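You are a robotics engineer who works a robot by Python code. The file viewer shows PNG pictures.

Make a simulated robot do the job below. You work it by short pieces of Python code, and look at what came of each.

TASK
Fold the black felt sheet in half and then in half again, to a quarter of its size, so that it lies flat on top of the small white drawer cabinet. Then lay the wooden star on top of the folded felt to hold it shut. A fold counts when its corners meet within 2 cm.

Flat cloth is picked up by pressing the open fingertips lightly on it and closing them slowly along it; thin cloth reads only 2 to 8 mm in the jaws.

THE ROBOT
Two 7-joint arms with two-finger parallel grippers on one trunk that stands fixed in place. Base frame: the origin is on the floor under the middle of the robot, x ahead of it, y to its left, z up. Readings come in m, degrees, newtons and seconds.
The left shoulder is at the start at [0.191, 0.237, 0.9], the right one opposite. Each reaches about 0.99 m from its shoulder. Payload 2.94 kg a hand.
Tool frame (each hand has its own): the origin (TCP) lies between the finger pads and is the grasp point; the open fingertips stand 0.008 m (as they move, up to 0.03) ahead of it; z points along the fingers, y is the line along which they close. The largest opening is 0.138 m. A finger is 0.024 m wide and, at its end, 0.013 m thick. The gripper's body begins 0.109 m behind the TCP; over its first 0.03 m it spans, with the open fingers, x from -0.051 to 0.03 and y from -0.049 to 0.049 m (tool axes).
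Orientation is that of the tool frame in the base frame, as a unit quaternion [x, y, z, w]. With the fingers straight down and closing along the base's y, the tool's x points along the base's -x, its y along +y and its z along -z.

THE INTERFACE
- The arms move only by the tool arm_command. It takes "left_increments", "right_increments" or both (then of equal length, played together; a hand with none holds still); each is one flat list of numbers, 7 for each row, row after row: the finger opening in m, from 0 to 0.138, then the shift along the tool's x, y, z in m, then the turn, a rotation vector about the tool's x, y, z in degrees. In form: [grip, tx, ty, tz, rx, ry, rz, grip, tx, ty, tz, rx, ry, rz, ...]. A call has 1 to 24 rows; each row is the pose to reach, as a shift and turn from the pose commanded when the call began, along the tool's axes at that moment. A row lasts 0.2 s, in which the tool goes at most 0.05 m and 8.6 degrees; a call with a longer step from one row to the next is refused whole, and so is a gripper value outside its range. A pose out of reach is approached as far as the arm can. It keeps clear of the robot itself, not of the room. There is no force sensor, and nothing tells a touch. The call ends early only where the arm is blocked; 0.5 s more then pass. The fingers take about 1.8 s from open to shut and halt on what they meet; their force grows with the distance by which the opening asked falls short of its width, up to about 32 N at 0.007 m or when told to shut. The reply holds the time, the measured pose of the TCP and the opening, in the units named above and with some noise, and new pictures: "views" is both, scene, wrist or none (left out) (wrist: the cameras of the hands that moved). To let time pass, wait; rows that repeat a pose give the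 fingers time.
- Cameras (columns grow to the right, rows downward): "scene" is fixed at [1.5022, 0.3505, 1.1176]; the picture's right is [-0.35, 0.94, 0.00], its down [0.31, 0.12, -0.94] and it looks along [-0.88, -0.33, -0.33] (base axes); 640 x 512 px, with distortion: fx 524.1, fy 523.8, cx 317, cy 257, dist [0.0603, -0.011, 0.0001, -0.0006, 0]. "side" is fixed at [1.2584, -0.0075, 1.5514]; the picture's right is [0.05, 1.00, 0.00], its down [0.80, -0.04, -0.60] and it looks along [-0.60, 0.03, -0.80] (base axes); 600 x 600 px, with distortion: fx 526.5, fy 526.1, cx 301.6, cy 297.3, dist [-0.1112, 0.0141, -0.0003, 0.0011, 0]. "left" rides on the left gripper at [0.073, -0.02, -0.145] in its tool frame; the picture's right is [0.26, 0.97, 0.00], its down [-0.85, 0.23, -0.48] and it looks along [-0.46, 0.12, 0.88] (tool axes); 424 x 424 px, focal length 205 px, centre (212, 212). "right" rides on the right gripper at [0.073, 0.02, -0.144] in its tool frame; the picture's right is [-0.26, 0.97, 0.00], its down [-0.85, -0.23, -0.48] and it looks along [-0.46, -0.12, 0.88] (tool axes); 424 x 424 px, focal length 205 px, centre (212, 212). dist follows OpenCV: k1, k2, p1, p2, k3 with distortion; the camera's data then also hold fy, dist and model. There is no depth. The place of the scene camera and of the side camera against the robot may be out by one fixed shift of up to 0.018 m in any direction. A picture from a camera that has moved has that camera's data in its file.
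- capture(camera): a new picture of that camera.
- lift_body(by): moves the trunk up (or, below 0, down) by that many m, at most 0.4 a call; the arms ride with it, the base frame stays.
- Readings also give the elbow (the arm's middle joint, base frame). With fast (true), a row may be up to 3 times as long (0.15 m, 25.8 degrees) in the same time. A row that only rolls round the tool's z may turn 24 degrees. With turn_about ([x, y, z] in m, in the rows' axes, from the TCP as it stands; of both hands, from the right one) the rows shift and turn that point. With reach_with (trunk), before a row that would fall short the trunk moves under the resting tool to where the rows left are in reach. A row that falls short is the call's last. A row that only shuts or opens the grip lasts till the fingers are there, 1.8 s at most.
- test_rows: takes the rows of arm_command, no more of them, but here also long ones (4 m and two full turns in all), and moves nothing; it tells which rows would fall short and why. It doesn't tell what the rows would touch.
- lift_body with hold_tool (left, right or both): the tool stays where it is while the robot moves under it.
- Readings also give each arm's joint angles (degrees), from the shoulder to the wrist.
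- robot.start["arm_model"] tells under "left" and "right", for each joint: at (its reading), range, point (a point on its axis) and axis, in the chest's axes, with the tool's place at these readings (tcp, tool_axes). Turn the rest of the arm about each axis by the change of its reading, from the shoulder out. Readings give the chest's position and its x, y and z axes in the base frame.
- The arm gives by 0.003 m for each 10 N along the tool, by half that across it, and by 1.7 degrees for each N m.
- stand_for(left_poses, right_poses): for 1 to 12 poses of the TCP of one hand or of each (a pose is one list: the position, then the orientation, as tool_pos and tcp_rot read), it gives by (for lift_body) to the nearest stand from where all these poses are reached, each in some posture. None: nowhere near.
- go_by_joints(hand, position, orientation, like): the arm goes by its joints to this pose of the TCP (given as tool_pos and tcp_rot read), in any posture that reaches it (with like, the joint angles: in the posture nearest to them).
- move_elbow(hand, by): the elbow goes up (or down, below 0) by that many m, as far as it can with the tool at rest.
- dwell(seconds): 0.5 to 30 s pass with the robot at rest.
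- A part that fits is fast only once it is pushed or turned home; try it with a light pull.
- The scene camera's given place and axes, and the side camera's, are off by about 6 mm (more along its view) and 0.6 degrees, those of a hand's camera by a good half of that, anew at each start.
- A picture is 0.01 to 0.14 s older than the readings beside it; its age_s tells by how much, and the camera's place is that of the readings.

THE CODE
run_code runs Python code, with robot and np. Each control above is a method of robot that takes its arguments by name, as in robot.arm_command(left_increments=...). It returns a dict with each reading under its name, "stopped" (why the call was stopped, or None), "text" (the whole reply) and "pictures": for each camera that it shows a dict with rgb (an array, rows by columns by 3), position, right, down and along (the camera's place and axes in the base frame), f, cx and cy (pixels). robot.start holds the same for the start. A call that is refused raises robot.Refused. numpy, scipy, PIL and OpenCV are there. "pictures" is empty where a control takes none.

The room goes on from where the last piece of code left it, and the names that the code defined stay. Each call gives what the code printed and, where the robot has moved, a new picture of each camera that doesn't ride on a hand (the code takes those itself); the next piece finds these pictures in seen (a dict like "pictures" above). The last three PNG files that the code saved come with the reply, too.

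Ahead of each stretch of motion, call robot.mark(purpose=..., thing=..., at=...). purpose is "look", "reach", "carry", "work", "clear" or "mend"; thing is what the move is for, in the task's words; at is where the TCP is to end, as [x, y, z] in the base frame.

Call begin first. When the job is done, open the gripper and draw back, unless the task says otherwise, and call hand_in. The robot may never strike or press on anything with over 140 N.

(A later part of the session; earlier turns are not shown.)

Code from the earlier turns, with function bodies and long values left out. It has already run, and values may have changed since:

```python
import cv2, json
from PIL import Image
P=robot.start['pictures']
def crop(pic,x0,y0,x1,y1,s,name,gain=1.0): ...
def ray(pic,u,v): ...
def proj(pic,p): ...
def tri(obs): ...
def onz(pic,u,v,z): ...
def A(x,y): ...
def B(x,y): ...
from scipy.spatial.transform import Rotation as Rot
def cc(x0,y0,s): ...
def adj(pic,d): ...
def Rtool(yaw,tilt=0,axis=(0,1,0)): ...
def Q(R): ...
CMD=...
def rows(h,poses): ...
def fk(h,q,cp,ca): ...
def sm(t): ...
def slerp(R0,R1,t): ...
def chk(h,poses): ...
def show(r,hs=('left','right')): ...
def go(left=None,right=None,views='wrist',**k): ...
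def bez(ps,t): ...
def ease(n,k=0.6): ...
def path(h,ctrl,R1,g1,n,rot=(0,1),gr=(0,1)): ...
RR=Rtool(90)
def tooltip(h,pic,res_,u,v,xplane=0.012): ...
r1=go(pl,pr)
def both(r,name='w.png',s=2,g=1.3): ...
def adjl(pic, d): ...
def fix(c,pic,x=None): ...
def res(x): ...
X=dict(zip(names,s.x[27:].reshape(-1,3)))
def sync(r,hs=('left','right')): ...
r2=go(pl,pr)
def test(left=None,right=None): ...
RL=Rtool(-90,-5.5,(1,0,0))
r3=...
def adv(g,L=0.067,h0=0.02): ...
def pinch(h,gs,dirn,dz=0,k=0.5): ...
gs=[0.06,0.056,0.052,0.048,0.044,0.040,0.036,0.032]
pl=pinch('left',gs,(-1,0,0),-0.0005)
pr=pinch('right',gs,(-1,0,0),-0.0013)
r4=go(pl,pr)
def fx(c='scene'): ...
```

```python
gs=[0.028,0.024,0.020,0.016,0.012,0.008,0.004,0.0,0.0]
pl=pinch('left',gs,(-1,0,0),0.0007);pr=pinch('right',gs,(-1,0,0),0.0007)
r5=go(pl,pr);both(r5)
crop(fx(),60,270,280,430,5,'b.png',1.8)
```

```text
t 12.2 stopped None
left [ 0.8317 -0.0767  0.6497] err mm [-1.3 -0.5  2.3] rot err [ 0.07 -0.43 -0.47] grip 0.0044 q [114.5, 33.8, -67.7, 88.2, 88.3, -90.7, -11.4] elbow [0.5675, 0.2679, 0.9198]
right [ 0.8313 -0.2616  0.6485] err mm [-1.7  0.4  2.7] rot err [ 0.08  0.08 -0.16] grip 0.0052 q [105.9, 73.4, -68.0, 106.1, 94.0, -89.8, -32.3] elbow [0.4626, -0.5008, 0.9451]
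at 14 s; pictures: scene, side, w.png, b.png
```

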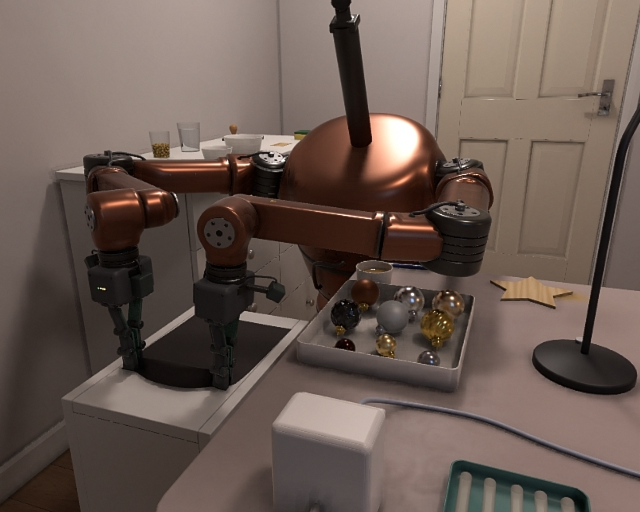

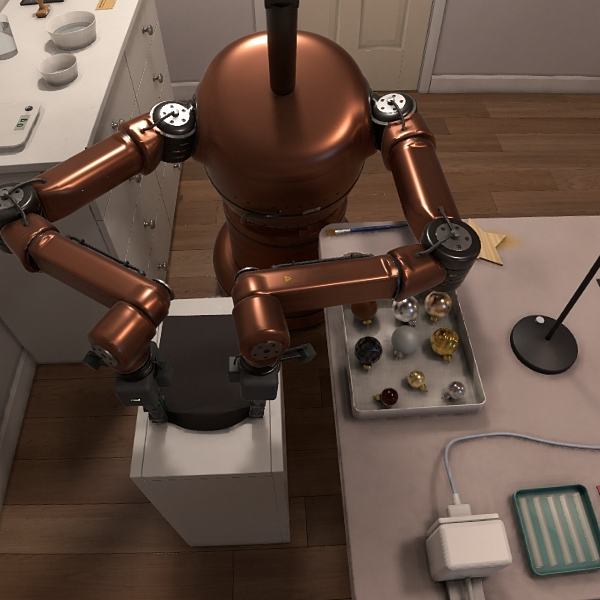

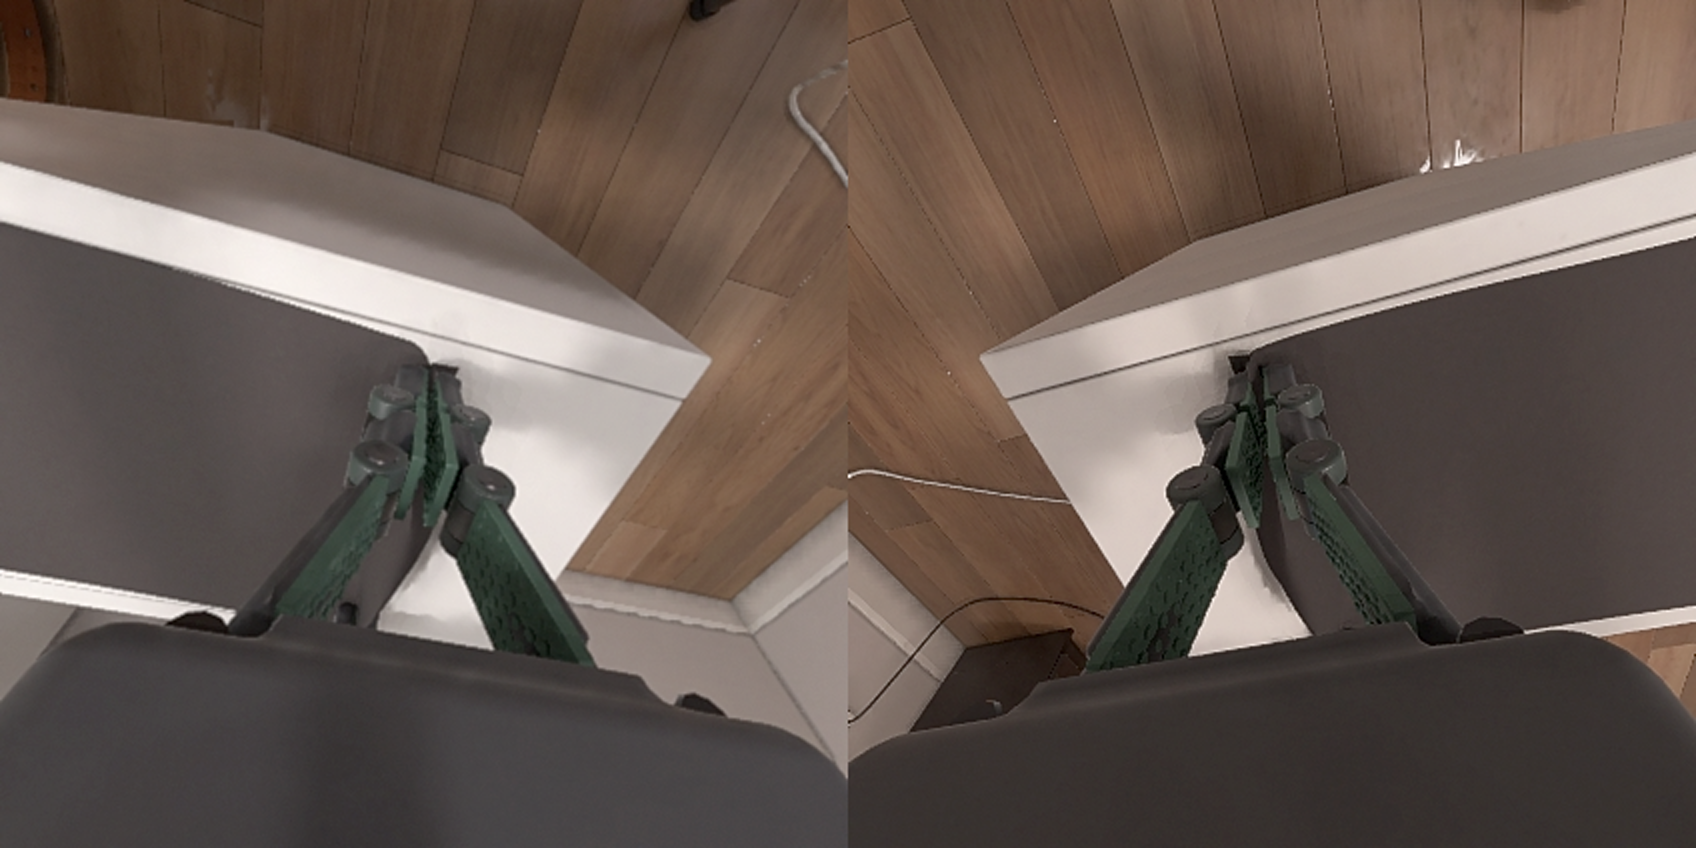

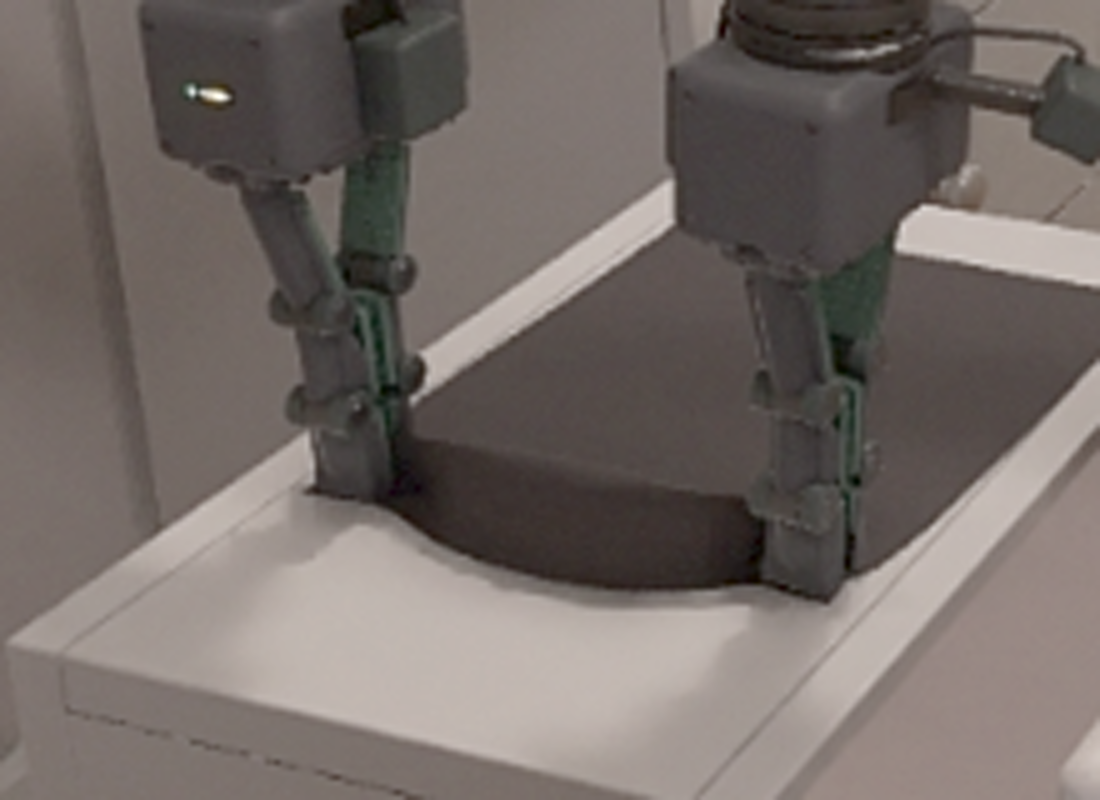

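```python
def cap(c): return fix(c,robot.capture(camera=c)['pictures'][c])
Wl=cap('left');Wr=cap('right');Sc=cap('scene');Sd=cap('side')
print('corners',onz(Wl,229.3,183.3,.621),onz(Wr,189.7,177.7,.621))
def overlay(pic,box,s,name,pts=(),lines=(),gain=1.6):
    x0,y0,x1,y1=box
    im=pic['rgb'][y0:y1,x0:x1].astype(float);im=(255*(im/255)**(1/gain)).astype(np.uint8)
    im=cv2.resize(im,None,fx=s,fy=s,interpolation=cv2.INTER_CUBIC)
    f=lambda p:((proj(pic,np.array(p,float))-[x0,y0]+.5)*s-.5)
    for p in pts:
        u=f(p)[0];cv2.circle(im,(int(round(u[0])),int(round(u[1]))),4,(255,0,0),1)
    for a_,b_ in lines:
        u=f(np.linspace(a_,b_,15));cv2.polylines(im,[np.round(u).astype(np.int32)],False,(0,255,255),1)
    Image.fromarray(im).save(name)
F=[X[n] for n in('f_nr','f_nl','f_fl','f_fr')]
OUT=[(F[i],F[(i+1)%4]) for i in range(4)]
overlay(Sd,(110,280,310,480),5,'a.png',F,OUT)
overlay(Wl,(120,120,300,300),5,'b.png',F,OUT)
overlay(Wr,(130,120,310,300),5,'c.png',F,OUT)
```

```text
corners [ 0.8465 -0.0629  0.621 ] [ 0.8446 -0.2808  0.621 ]
at 18 s; pictures: a.png, b.png, c.png
```

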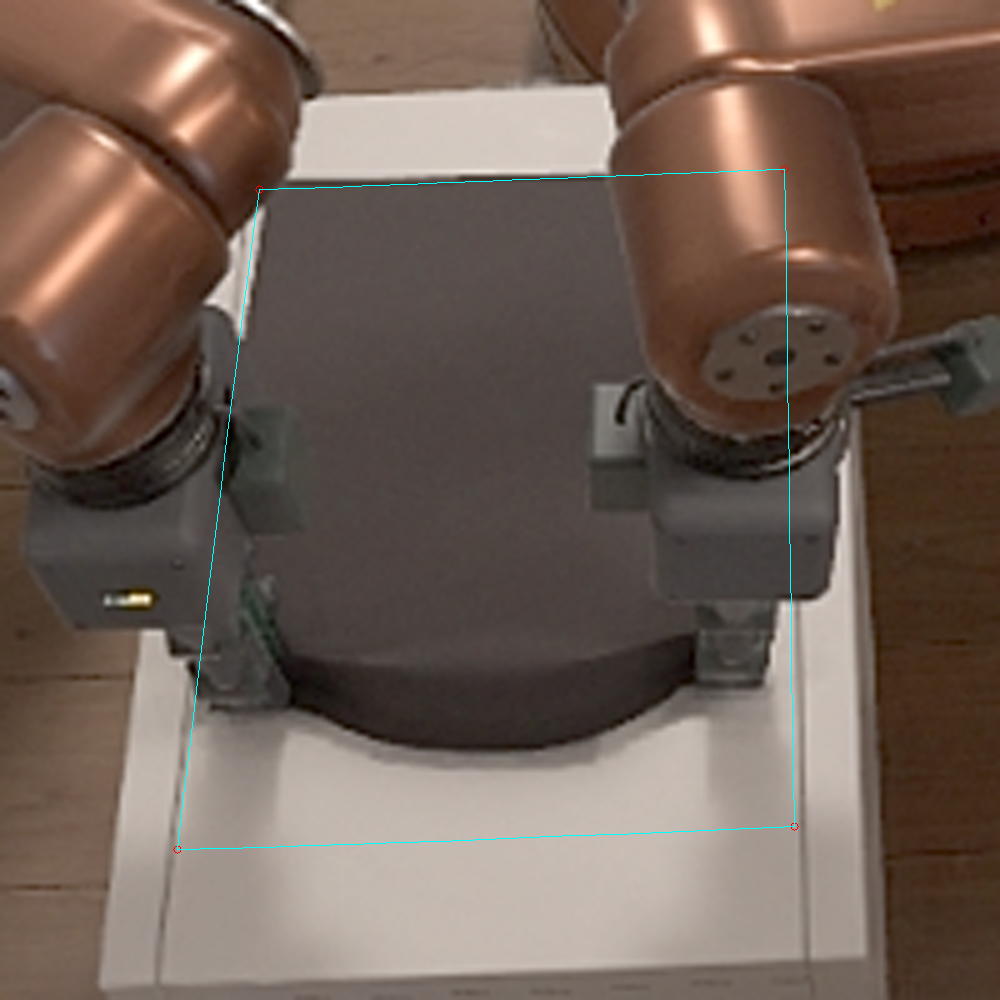

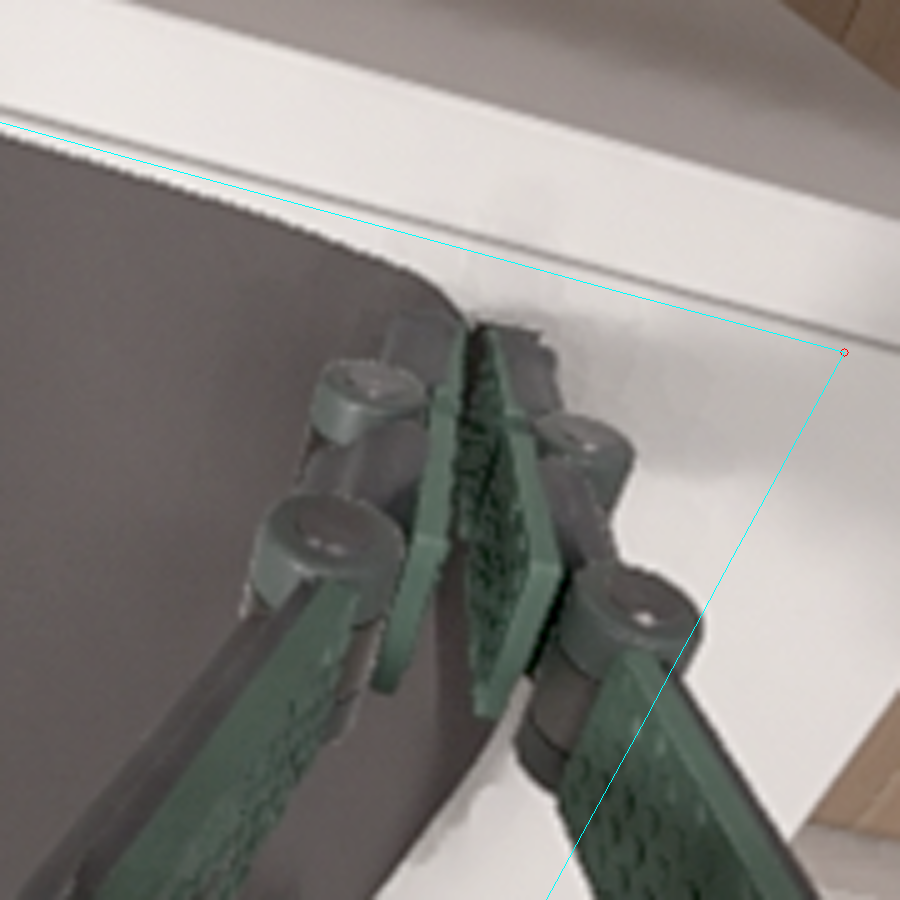

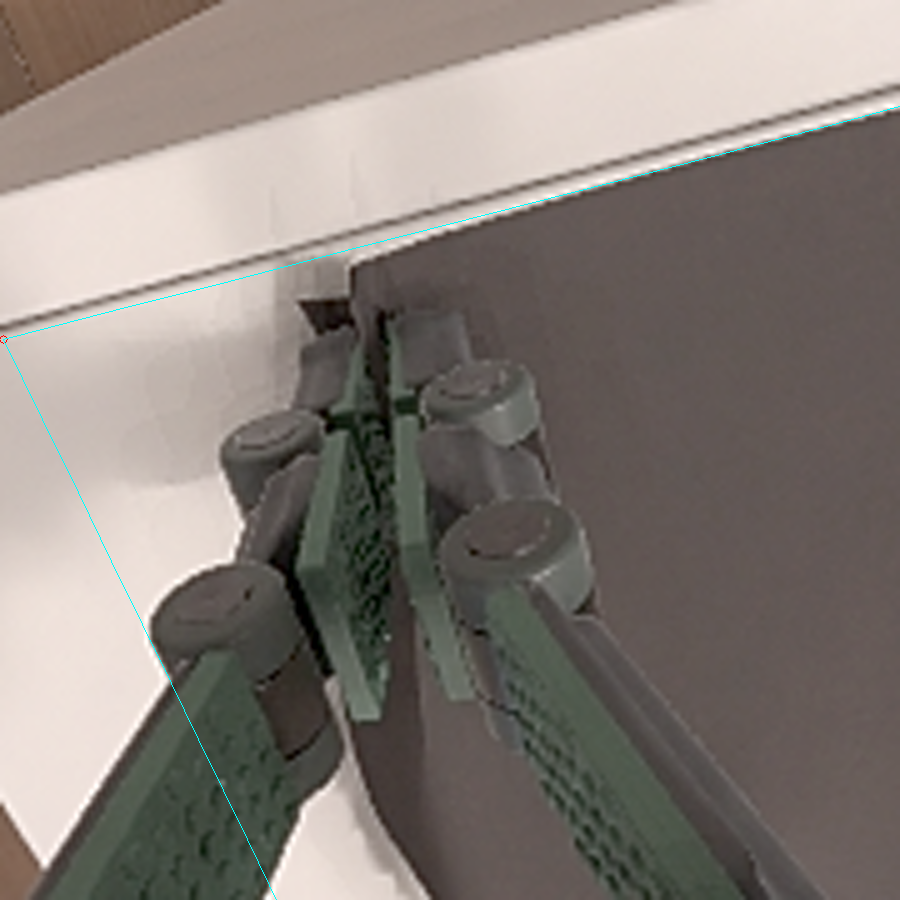

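```python
def tipof(h):
    p,R,g=CMD[h];return p+R[:,2]*adv(max(g,0.005))
def arc(h,end,H,Rend,n,rot=(0.1,1)):
    p0,R0,g=CMD[h];t0=tipof(h);end=np.array(end);o=[]
    for t in ease(n):
        th=np.pi*t;w=(1-np.cos(th))/2
        tip=t0+(end-t0)*w+np.array([0,0,H*np.sin(th)])
        R=slerp(R0,Rend,float(np.clip((t-rot[0])/(rot[1]-rot[0]),0,1)))
        o.append((tip-R[:,2]*adv(0.005),R,g))
    return o
print(tipof('left'),tipof('right'))
pl=arc('left',[0.672,-0.0745,0.638],0.072,Rtool(-90,-30),20)
pr=arc('right',[0.672,-0.262,0.638],0.072,Rtool(90,-30),20)
if test(pl,pr):
    robot.mark(purpose="work",thing="black felt sheet: first fold",at=[float(v) for v in pr[-1][0]])
    r6=go(pl,pr);both(r6)
    Wl=cap('left');Wr=cap('right');Sc=cap('scene');Sd=cap('side')
    overlay(Sd,(110,260,310,480),4,'a.png',F,OUT)
    overlay(Sc,(60,250,320,430),4,'b.png',F,OUT)
```

```text
[ 0.833  -0.0789  0.6199] [ 0.833  -0.262   0.6181]
L [np.float64(0.017587395715344154), np.float64(2.1968740580144583)]
R [np.float64(0.01761526009632336), np.float64(2.161666666666667)]
every row is in reach
t 24.2 stopped stopped in row 17 (right hand): the arm was blocked; the commanded pose is now the measured one
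left [ 0.6785 -0.0735  0.7049] err mm [20.3  1.  42.9] rot err [-1.8   7.32 -0.82] grip 0.0018 q [120.7, 38.0, -71.8, 130.1, 75.0, -99.1, 26.8] elbow [0.5608, 0.2837, 0.9642]
right [ 0.6856 -0.2631  0.7015] err mm [27.4 -1.1 39.5] rot err [ 0.04 14.89 -0.16] grip 0.0009 q [91.7, 94.0, -47.1, 145.9, 88.7, -86.1, -12.3] elbow [0.3442, -0.5777, 0.9559]
clock: 24.2
left_tool_pos: [0.6785, -0.0735, 0.7049]
left_tcp_rot: [0.695, 0.691, 0.127, 0.151]
left_grip_width: 0.0018
left_joint angles: [120.7, 38.0, -71.8, 130.1, 75.0, -99.1, 26.8]
left_elbow: [0.5608, 0.2837, 0.9642]
right_tool_pos: [0.6856, -0.2631, 0.7015]
right_tcp_rot: [-0.7, 0.702, -0.093, 0.093]
right_grip_width: 0.0009
right_joint angles: [91.7, 94.0, -47.1, 145.9, 88.7, -86.1, -12.3]
right_elbow: [0.3442, -0.5777, 0.9559]
left joints allow a turn about the tool's z of: [190.0, -170.0]
right joints allow a turn about the tool's z of: [190.0, -150.0]
trunk travel left (down, up): [-0.049, 0.685]
chest position: [0.2427, 0.0002, 0.8763]
chest axes: [[0.8629, 0.0, -0.5054], [-0.0001, 1.0, -0.0001], [0.5054, 0.0001, 0.8629]]
stopped in row 17 (right hand): the arm was blocked; the commanded pose is now the measured one
at 27 s; pictures: scene, side, w.png, a.png, b.png
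```

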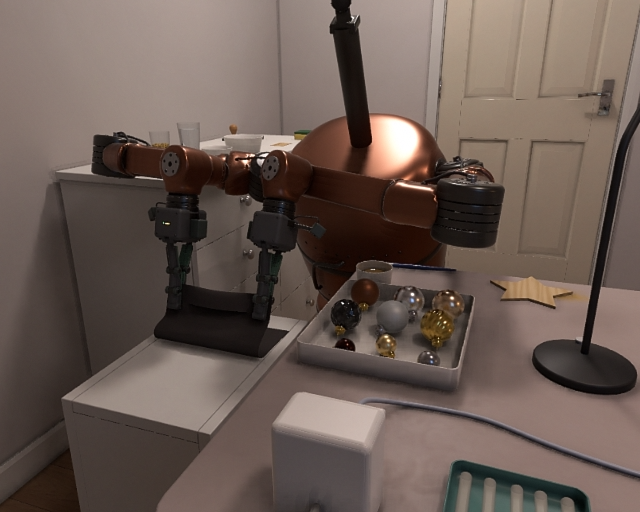

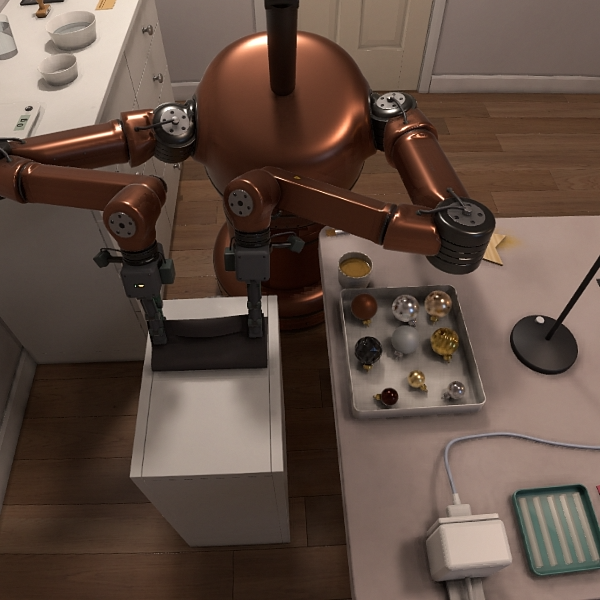

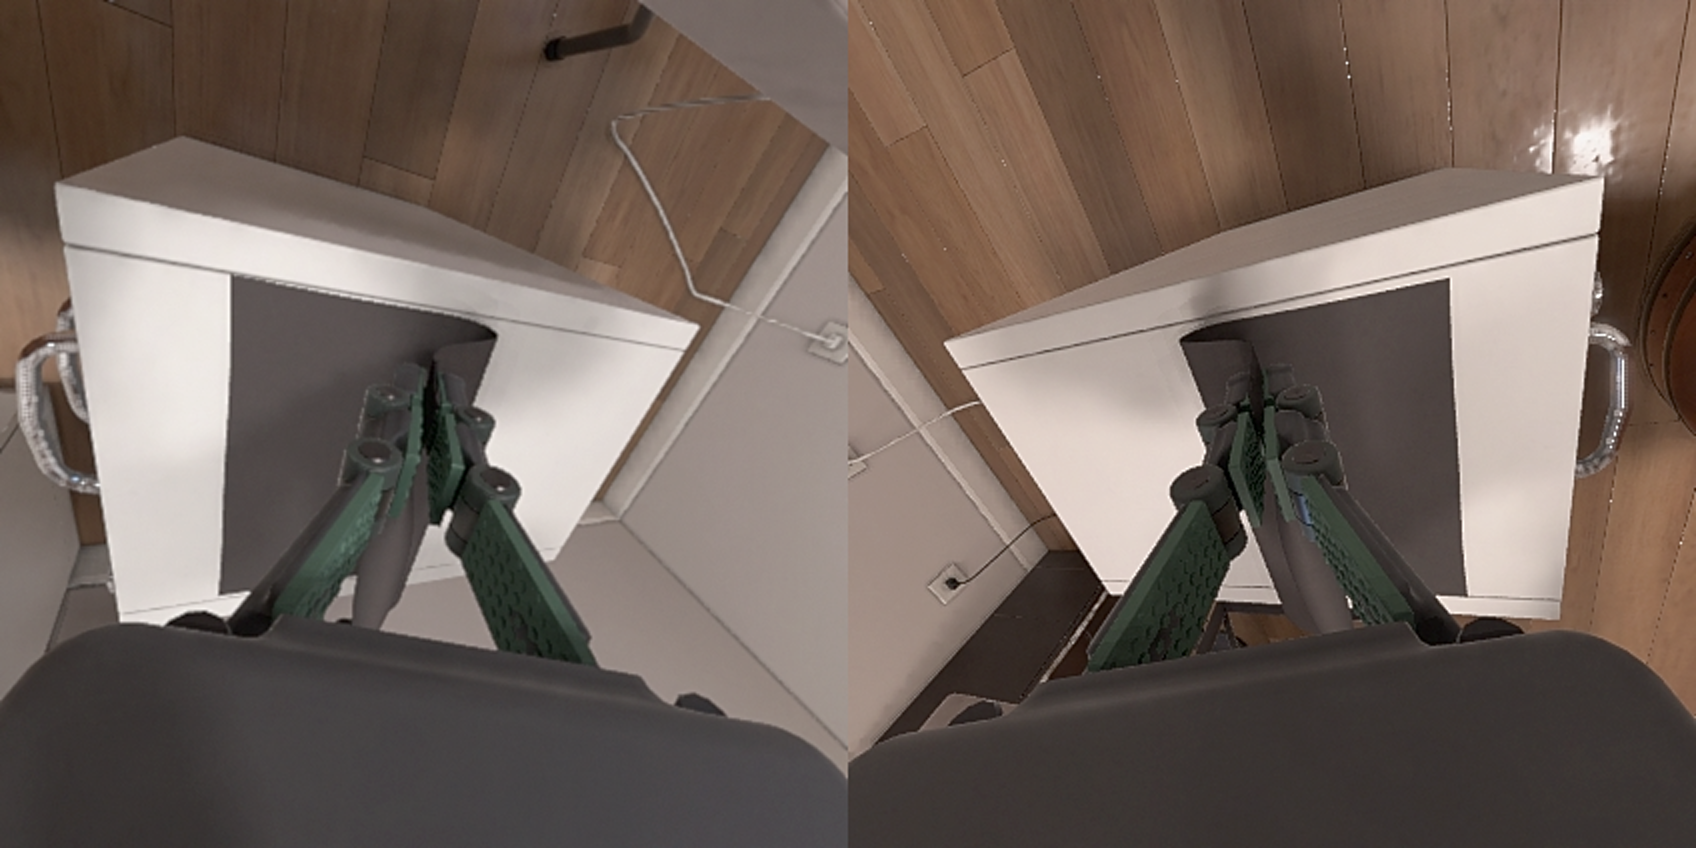

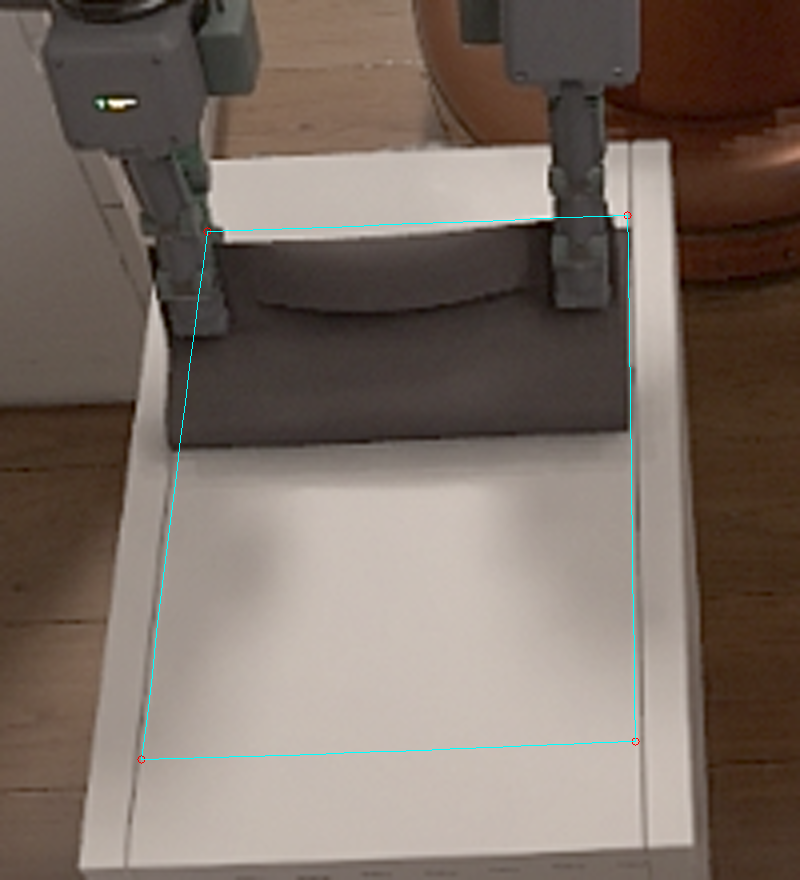

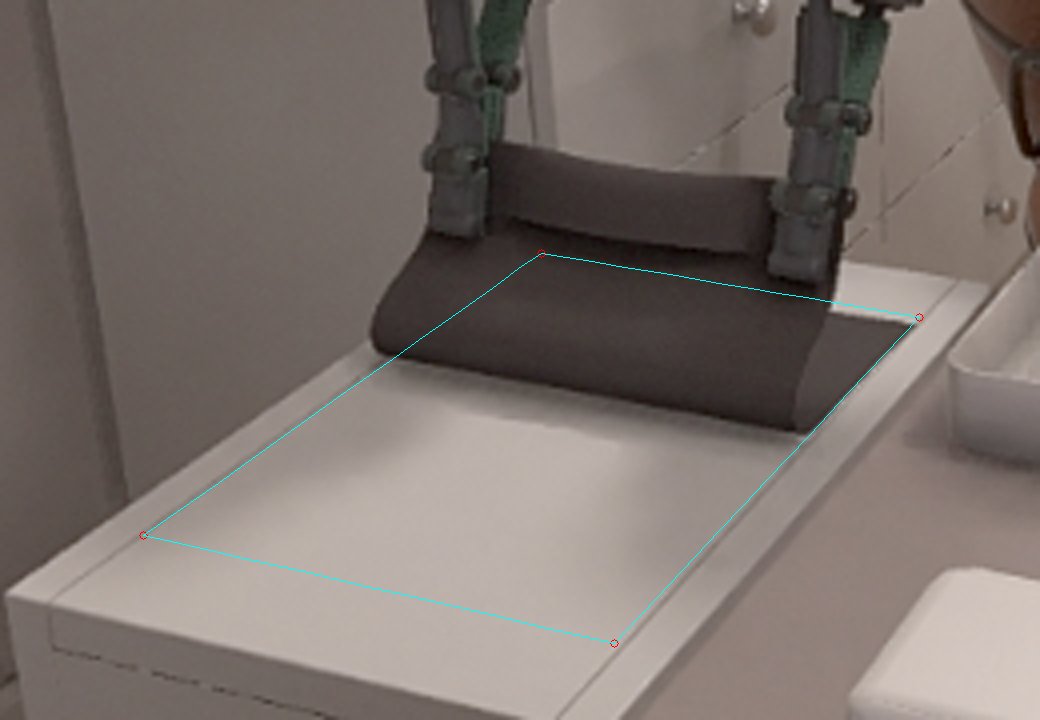

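```python
sync(r6)
print('near corners',onz(Wl,115.2,136.7,.620),onz(Wr,300.7,138.7,.620))
print('near corners other cam',onz(Wr,309.5,297.5,.620),onz(Wl,109.5,297.5,.620))
# dresser corner
S0=fix('scene',P['scene']);D0=fix('side',P['side']);R0_=fix('right',P['right'])
print('dresser floor corner',onz(R0_,159,66,0))
o,d=ray(S0,190,182);print([o+d*t for t in(1.4,1.5,1.6,1.7)])
crop(Wl,100,120,270,300,6,'a.png',1.8)
crop(Wr,150,120,320,300,6,'b.png',1.8)
print(tipof('left'),tipof('right'))
```

```text
near corners [ 0.6131 -0.0536  0.62  ] [ 0.6095 -0.282   0.62  ]
near corners other cam [ 0.6108 -0.0541  0.62  ] [ 0.6135 -0.2885  0.62  ]
dresser floor corner [ 0.3236 -0.4632  0.    ]
[array([ 0.3675, -0.4234,  0.8632]), array([ 0.2861, -0.4786,  0.8447]), array([ 0.2048, -0.5337,  0.8262]), array([ 0.1234, -0.5889,  0.8076])]
[ 0.6892 -0.0745  0.6794] [ 0.6928 -0.2631  0.6748]
at 27 s; pictures: a.png, b.png
```

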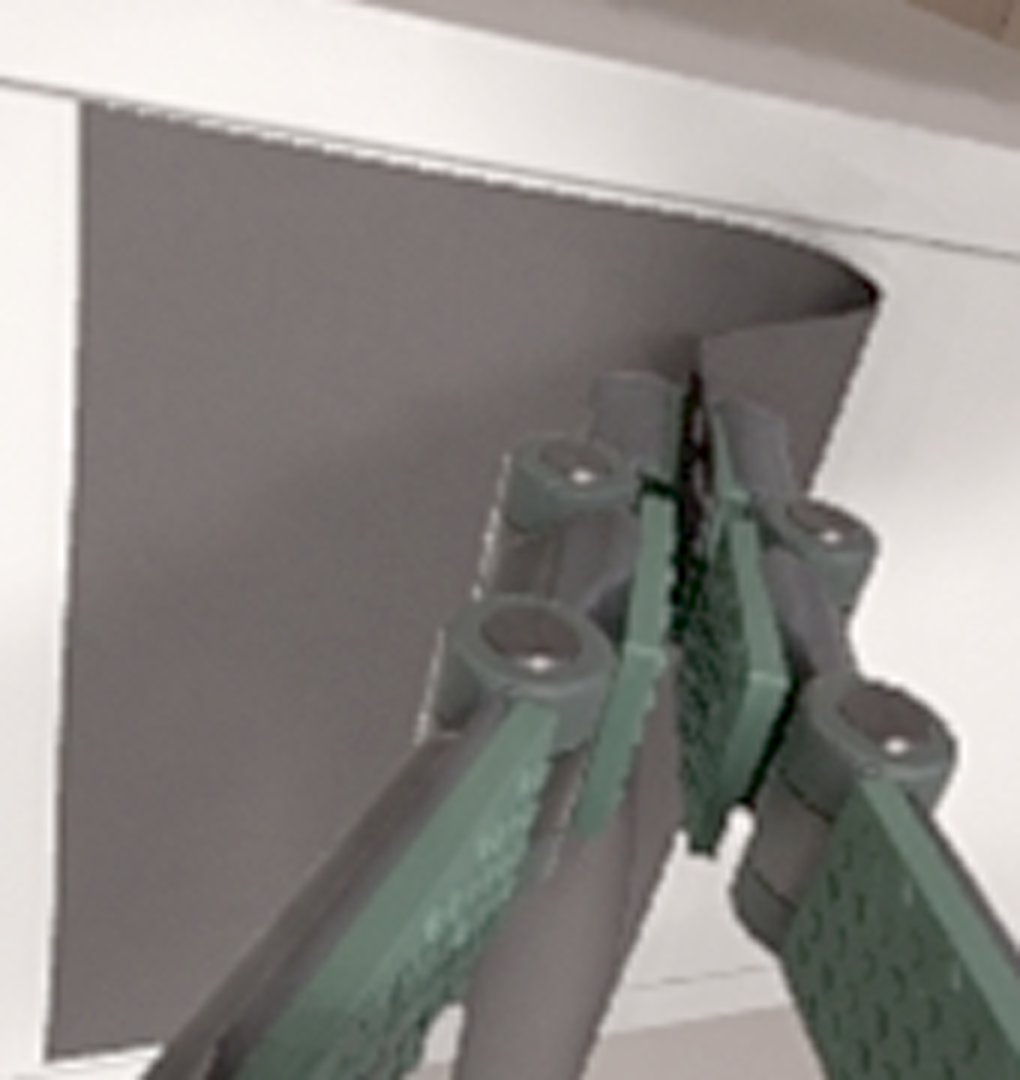

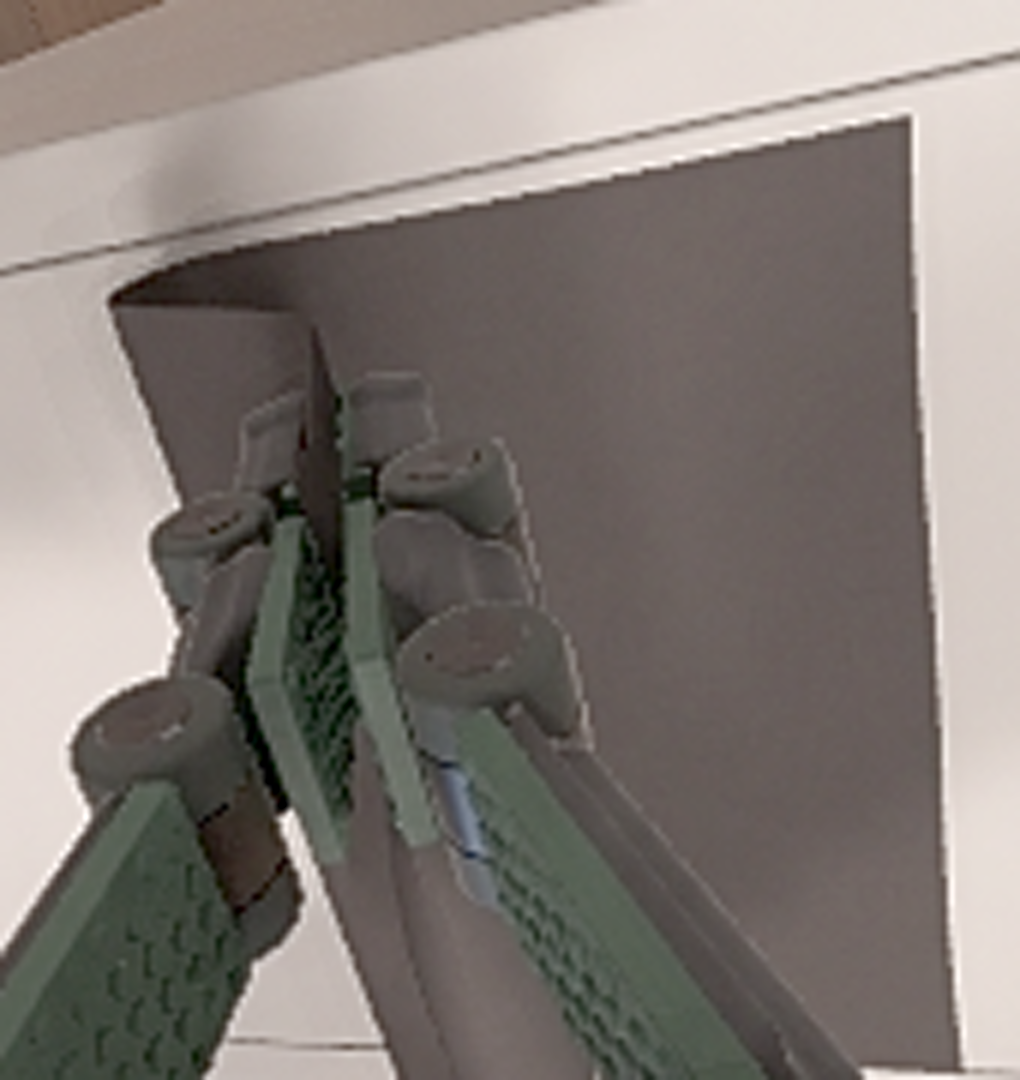

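```python
for r_ in (r1,r3,r5,r6):
    for h in('left','right'):
        p,R,pts=fk(h,r_[h+'_joint angles'],np.array(r_['chest position']),r_['chest axes'])
        Rm=Rot.from_quat(r_[h+'_tcp_rot']).as_matrix()
        print(h,p-np.array(r_[h+'_tool_pos']),Rot.from_matrix(R@Rm.T).as_rotvec(degrees=True),'sh',pts[1],'elb',pts[3]-r_[h+'_elbow'],'wr',pts[5])
for tl,x in((-30,0.66),(-30,0.62),(-45,0.60),(0,0.62),(-10,0.67)):
    print(tl,x,robot.stand_for(right_poses=[[x,-0.262,0.66]+[float(v) for v in Q(Rtool(90,tl))]],left_poses=[[x,-0.075,0.66]+[float(v) for v in Q(Rtool(-90,tl))]])['text'])
    test(None,[([x,-0.262,0.66],Rtool(90,tl),0)])
```

```text
left [-0.0248  0.002   0.0239] [ 0.0997 -2.021  -0.0286] sh [0.2623 0.2395 0.8895] elb [ 0.0737 -0.     -0.0318] wr [ 0.827  -0.0362  0.9674]
right [-0.0248 -0.0006  0.0255] [ 0.0871 -2.0398 -0.2444] sh [ 0.2622 -0.2395  0.885 ] elb [ 0.0761 -0.0012 -0.0255] wr [ 0.8238 -0.2663  0.9699]
left [-0.0223 -0.0005  0.0239] [-0.0365 -2.0866 -0.034 ] sh [0.2663 0.2387 0.8861] elb [ 0.0739  0.001  -0.0377] wr [ 0.8308 -0.0516  0.9313]
right [-0.0237 -0.0016  0.0257] [-0.1266 -2.2343 -0.0075] sh [ 0.2659 -0.2413  0.883 ] elb [ 0.074  -0.0013 -0.029 ] wr [ 0.8302 -0.2627  0.9319]
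left [-0.0239  0.0001  0.0219] [ 0.0093 -1.8746  0.0489] sh [0.2632 0.2395 0.8856] elb [ 0.0705 -0.0012 -0.0325] wr [ 0.7977 -0.0523  0.9273]
right [-0.0224  0.0008  0.0234] [-0.0255 -2.1214 -0.06  ] sh [ 0.2628 -0.2409  0.8826] elb [ 0.0697  0.0004 -0.0272] wr [ 0.7998 -0.2612  0.9287]
left [-0.0262 -0.0002  0.0196] [-0.0991 -2.0189  0.058 ] sh [0.2606 0.2394 0.8879] elb [ 0.0703 -0.0009 -0.0316] wr [ 0.5449 -0.0646  0.9579]
right [-0.0268  0.001   0.0203] [-0.0455 -1.9655  0.0403] sh [ 0.2585 -0.2419  0.8777] elb [ 0.0704 -0.0001 -0.0147] wr [ 0.5834 -0.262   0.9674]
-30 0.66 by: 0.0
R [np.float64(0.048773148350296155), np.float64(14.886549743385489)]
every row is in reach
-30 0.62 by: 0.0
R [np.float64(0.07763259624667976), np.float64(14.886549743385489)]
right hand would fall short: row 1 (row 1: joint 4 at its end (1 is at the shoulder); short by 0.026 m and 5.0 degrees; another posture of the arm reaches the last pose; with reach_with the robot looks for a place from which the rows are in reach)
-45 0.6 by: 0.0
R [np.float64(0.09513579767889688), np.float64(29.886102015065255)]
right hand would fall short: row 1 (row 1: joint 4 at its end (1 is at the shoulder); short by 0.057 m and 18.0 degrees; another posture of the arm reaches the last pose; with reach_with the robot looks for a place from which the rows are in reach)
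0 0.62 by: 0.0
R [np.float64(0.07763259624667976), np.float64(15.115190950030607)]
every row is in reach
-10 0.67 by: 0.0
R [np.float64(0.04434884440433591), np.float64(5.116892241940346)]
every row is in reach
at 31 s; pictures: scene, side
```

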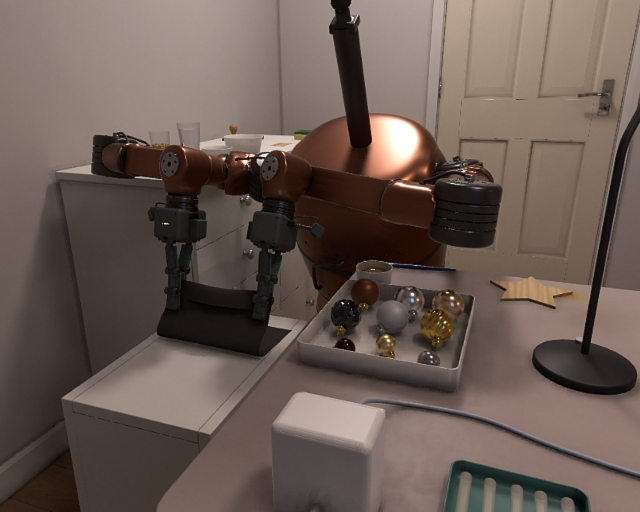

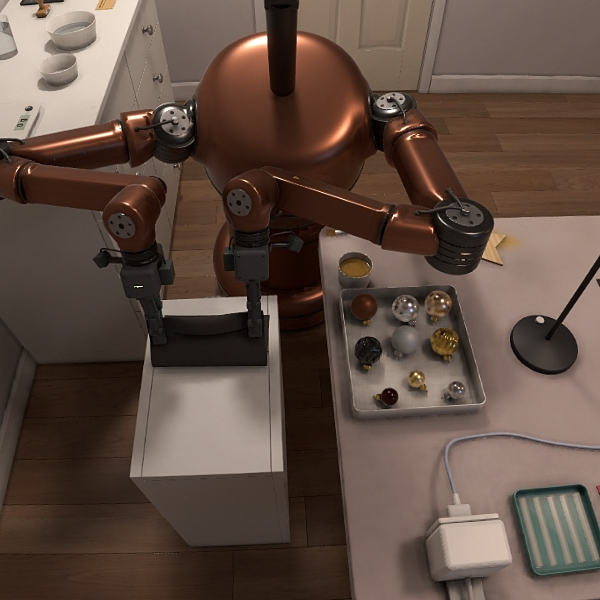

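```python
Wl=cap('left');Wr=cap('right')
def corner(pic,u,v,w=4):
    g=cv2.cvtColor(pic['rgb'],cv2.COLOR_RGB2GRAY).astype(np.float32)
    c=cv2.cornerSubPix(g,np.array([[[u,v]]],np.float32),(w,w),(-1,-1),(3,40,0.01))
    return c[0,0].astype(float)
overlay(Wl,(60,100,300,320),4,'a.png',F,OUT)
overlay(Wr,(130,100,370,320),4,'b.png',F,OUT)
print(Wl['position'],Wr['position'])
```

```text
[0.6061 0.0035 0.8292] [ 0.6301 -0.3357  0.8364]
at 34 s; pictures: a.png, b.png
```

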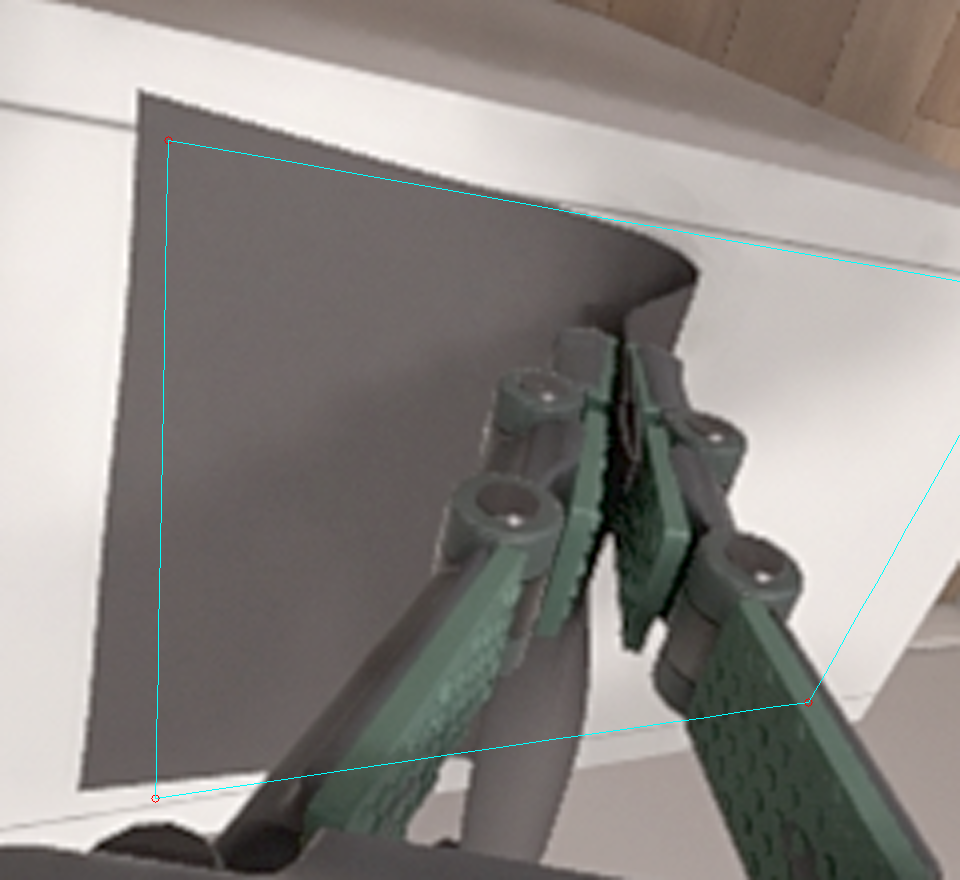

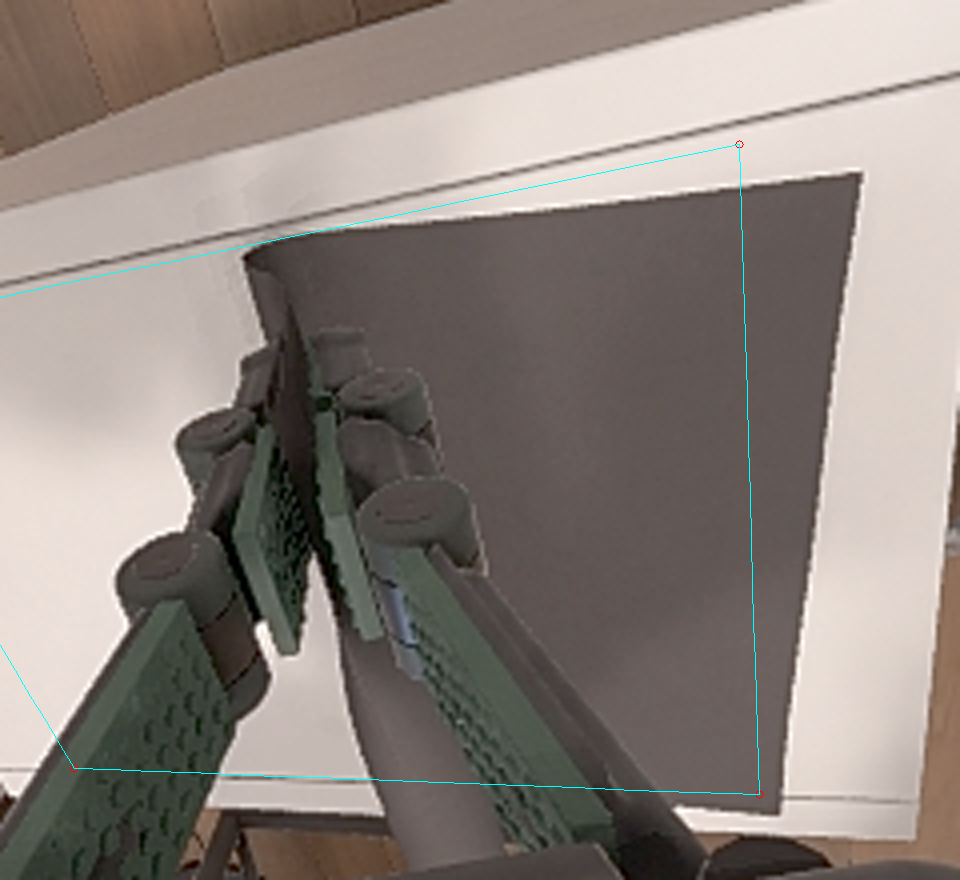

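```python
ca_=cc(60,100,4);cb_=cc(130,100,4)
print('NL',onz(Wl,*ca_(138,90),.62),onz(Wr,*cb_(779,816),.62))
print('NR',onz(Wl,*ca_(79,790),.62),onz(Wr,*cb_(863,172),.62))
for h,W in(('left',Wl),('right',Wr)):
    q=fix(h,r6['pictures'][h]);print(h,q['position'],W['position'],q['along'],W['along'])
def tile(ps,box,s,name,g=2.0):
    x0,y0,x1,y1=box
    im=np.hstack([p['rgb'][y0:y1,x0:x1] for p in ps]).astype(float)
    im=(255*(im/255)**(1/g)).astype(np.uint8)
    Image.fromarray(cv2.resize(im,None,fx=s,fy=s,interpolation=cv2.INTER_CUBIC)).save(name)
tile([r5['pictures']['left'],r6['pictures']['left'],Wl],(170,150,265,280),6,'a.png')
tile([r5['pictures']['right'],r6['pictures']['right'],Wr],(160,150,255,280),6,'b.png')
tile([Sc,seen['scene']],(140,230,300,370),5,'c.png')
```

```text
NL [ 0.5958 -0.0437  0.62  ] [ 0.5949 -0.0414  0.62  ]
NR [ 0.577  -0.2728  0.62  ] [ 0.5743 -0.2713  0.62  ]
left [0.6061 0.0038 0.831 ] [0.6061 0.0035 0.8292] [ 0.4512 -0.4875 -0.7475] [ 0.4597 -0.4819 -0.746 ]
right [ 0.628  -0.3337  0.8361] [ 0.6301 -0.3357  0.8364] [ 0.3429  0.4574 -0.8205] [ 0.3454  0.4567 -0.8198]
at 34 s; pictures: a.png, b.png, c.png
```

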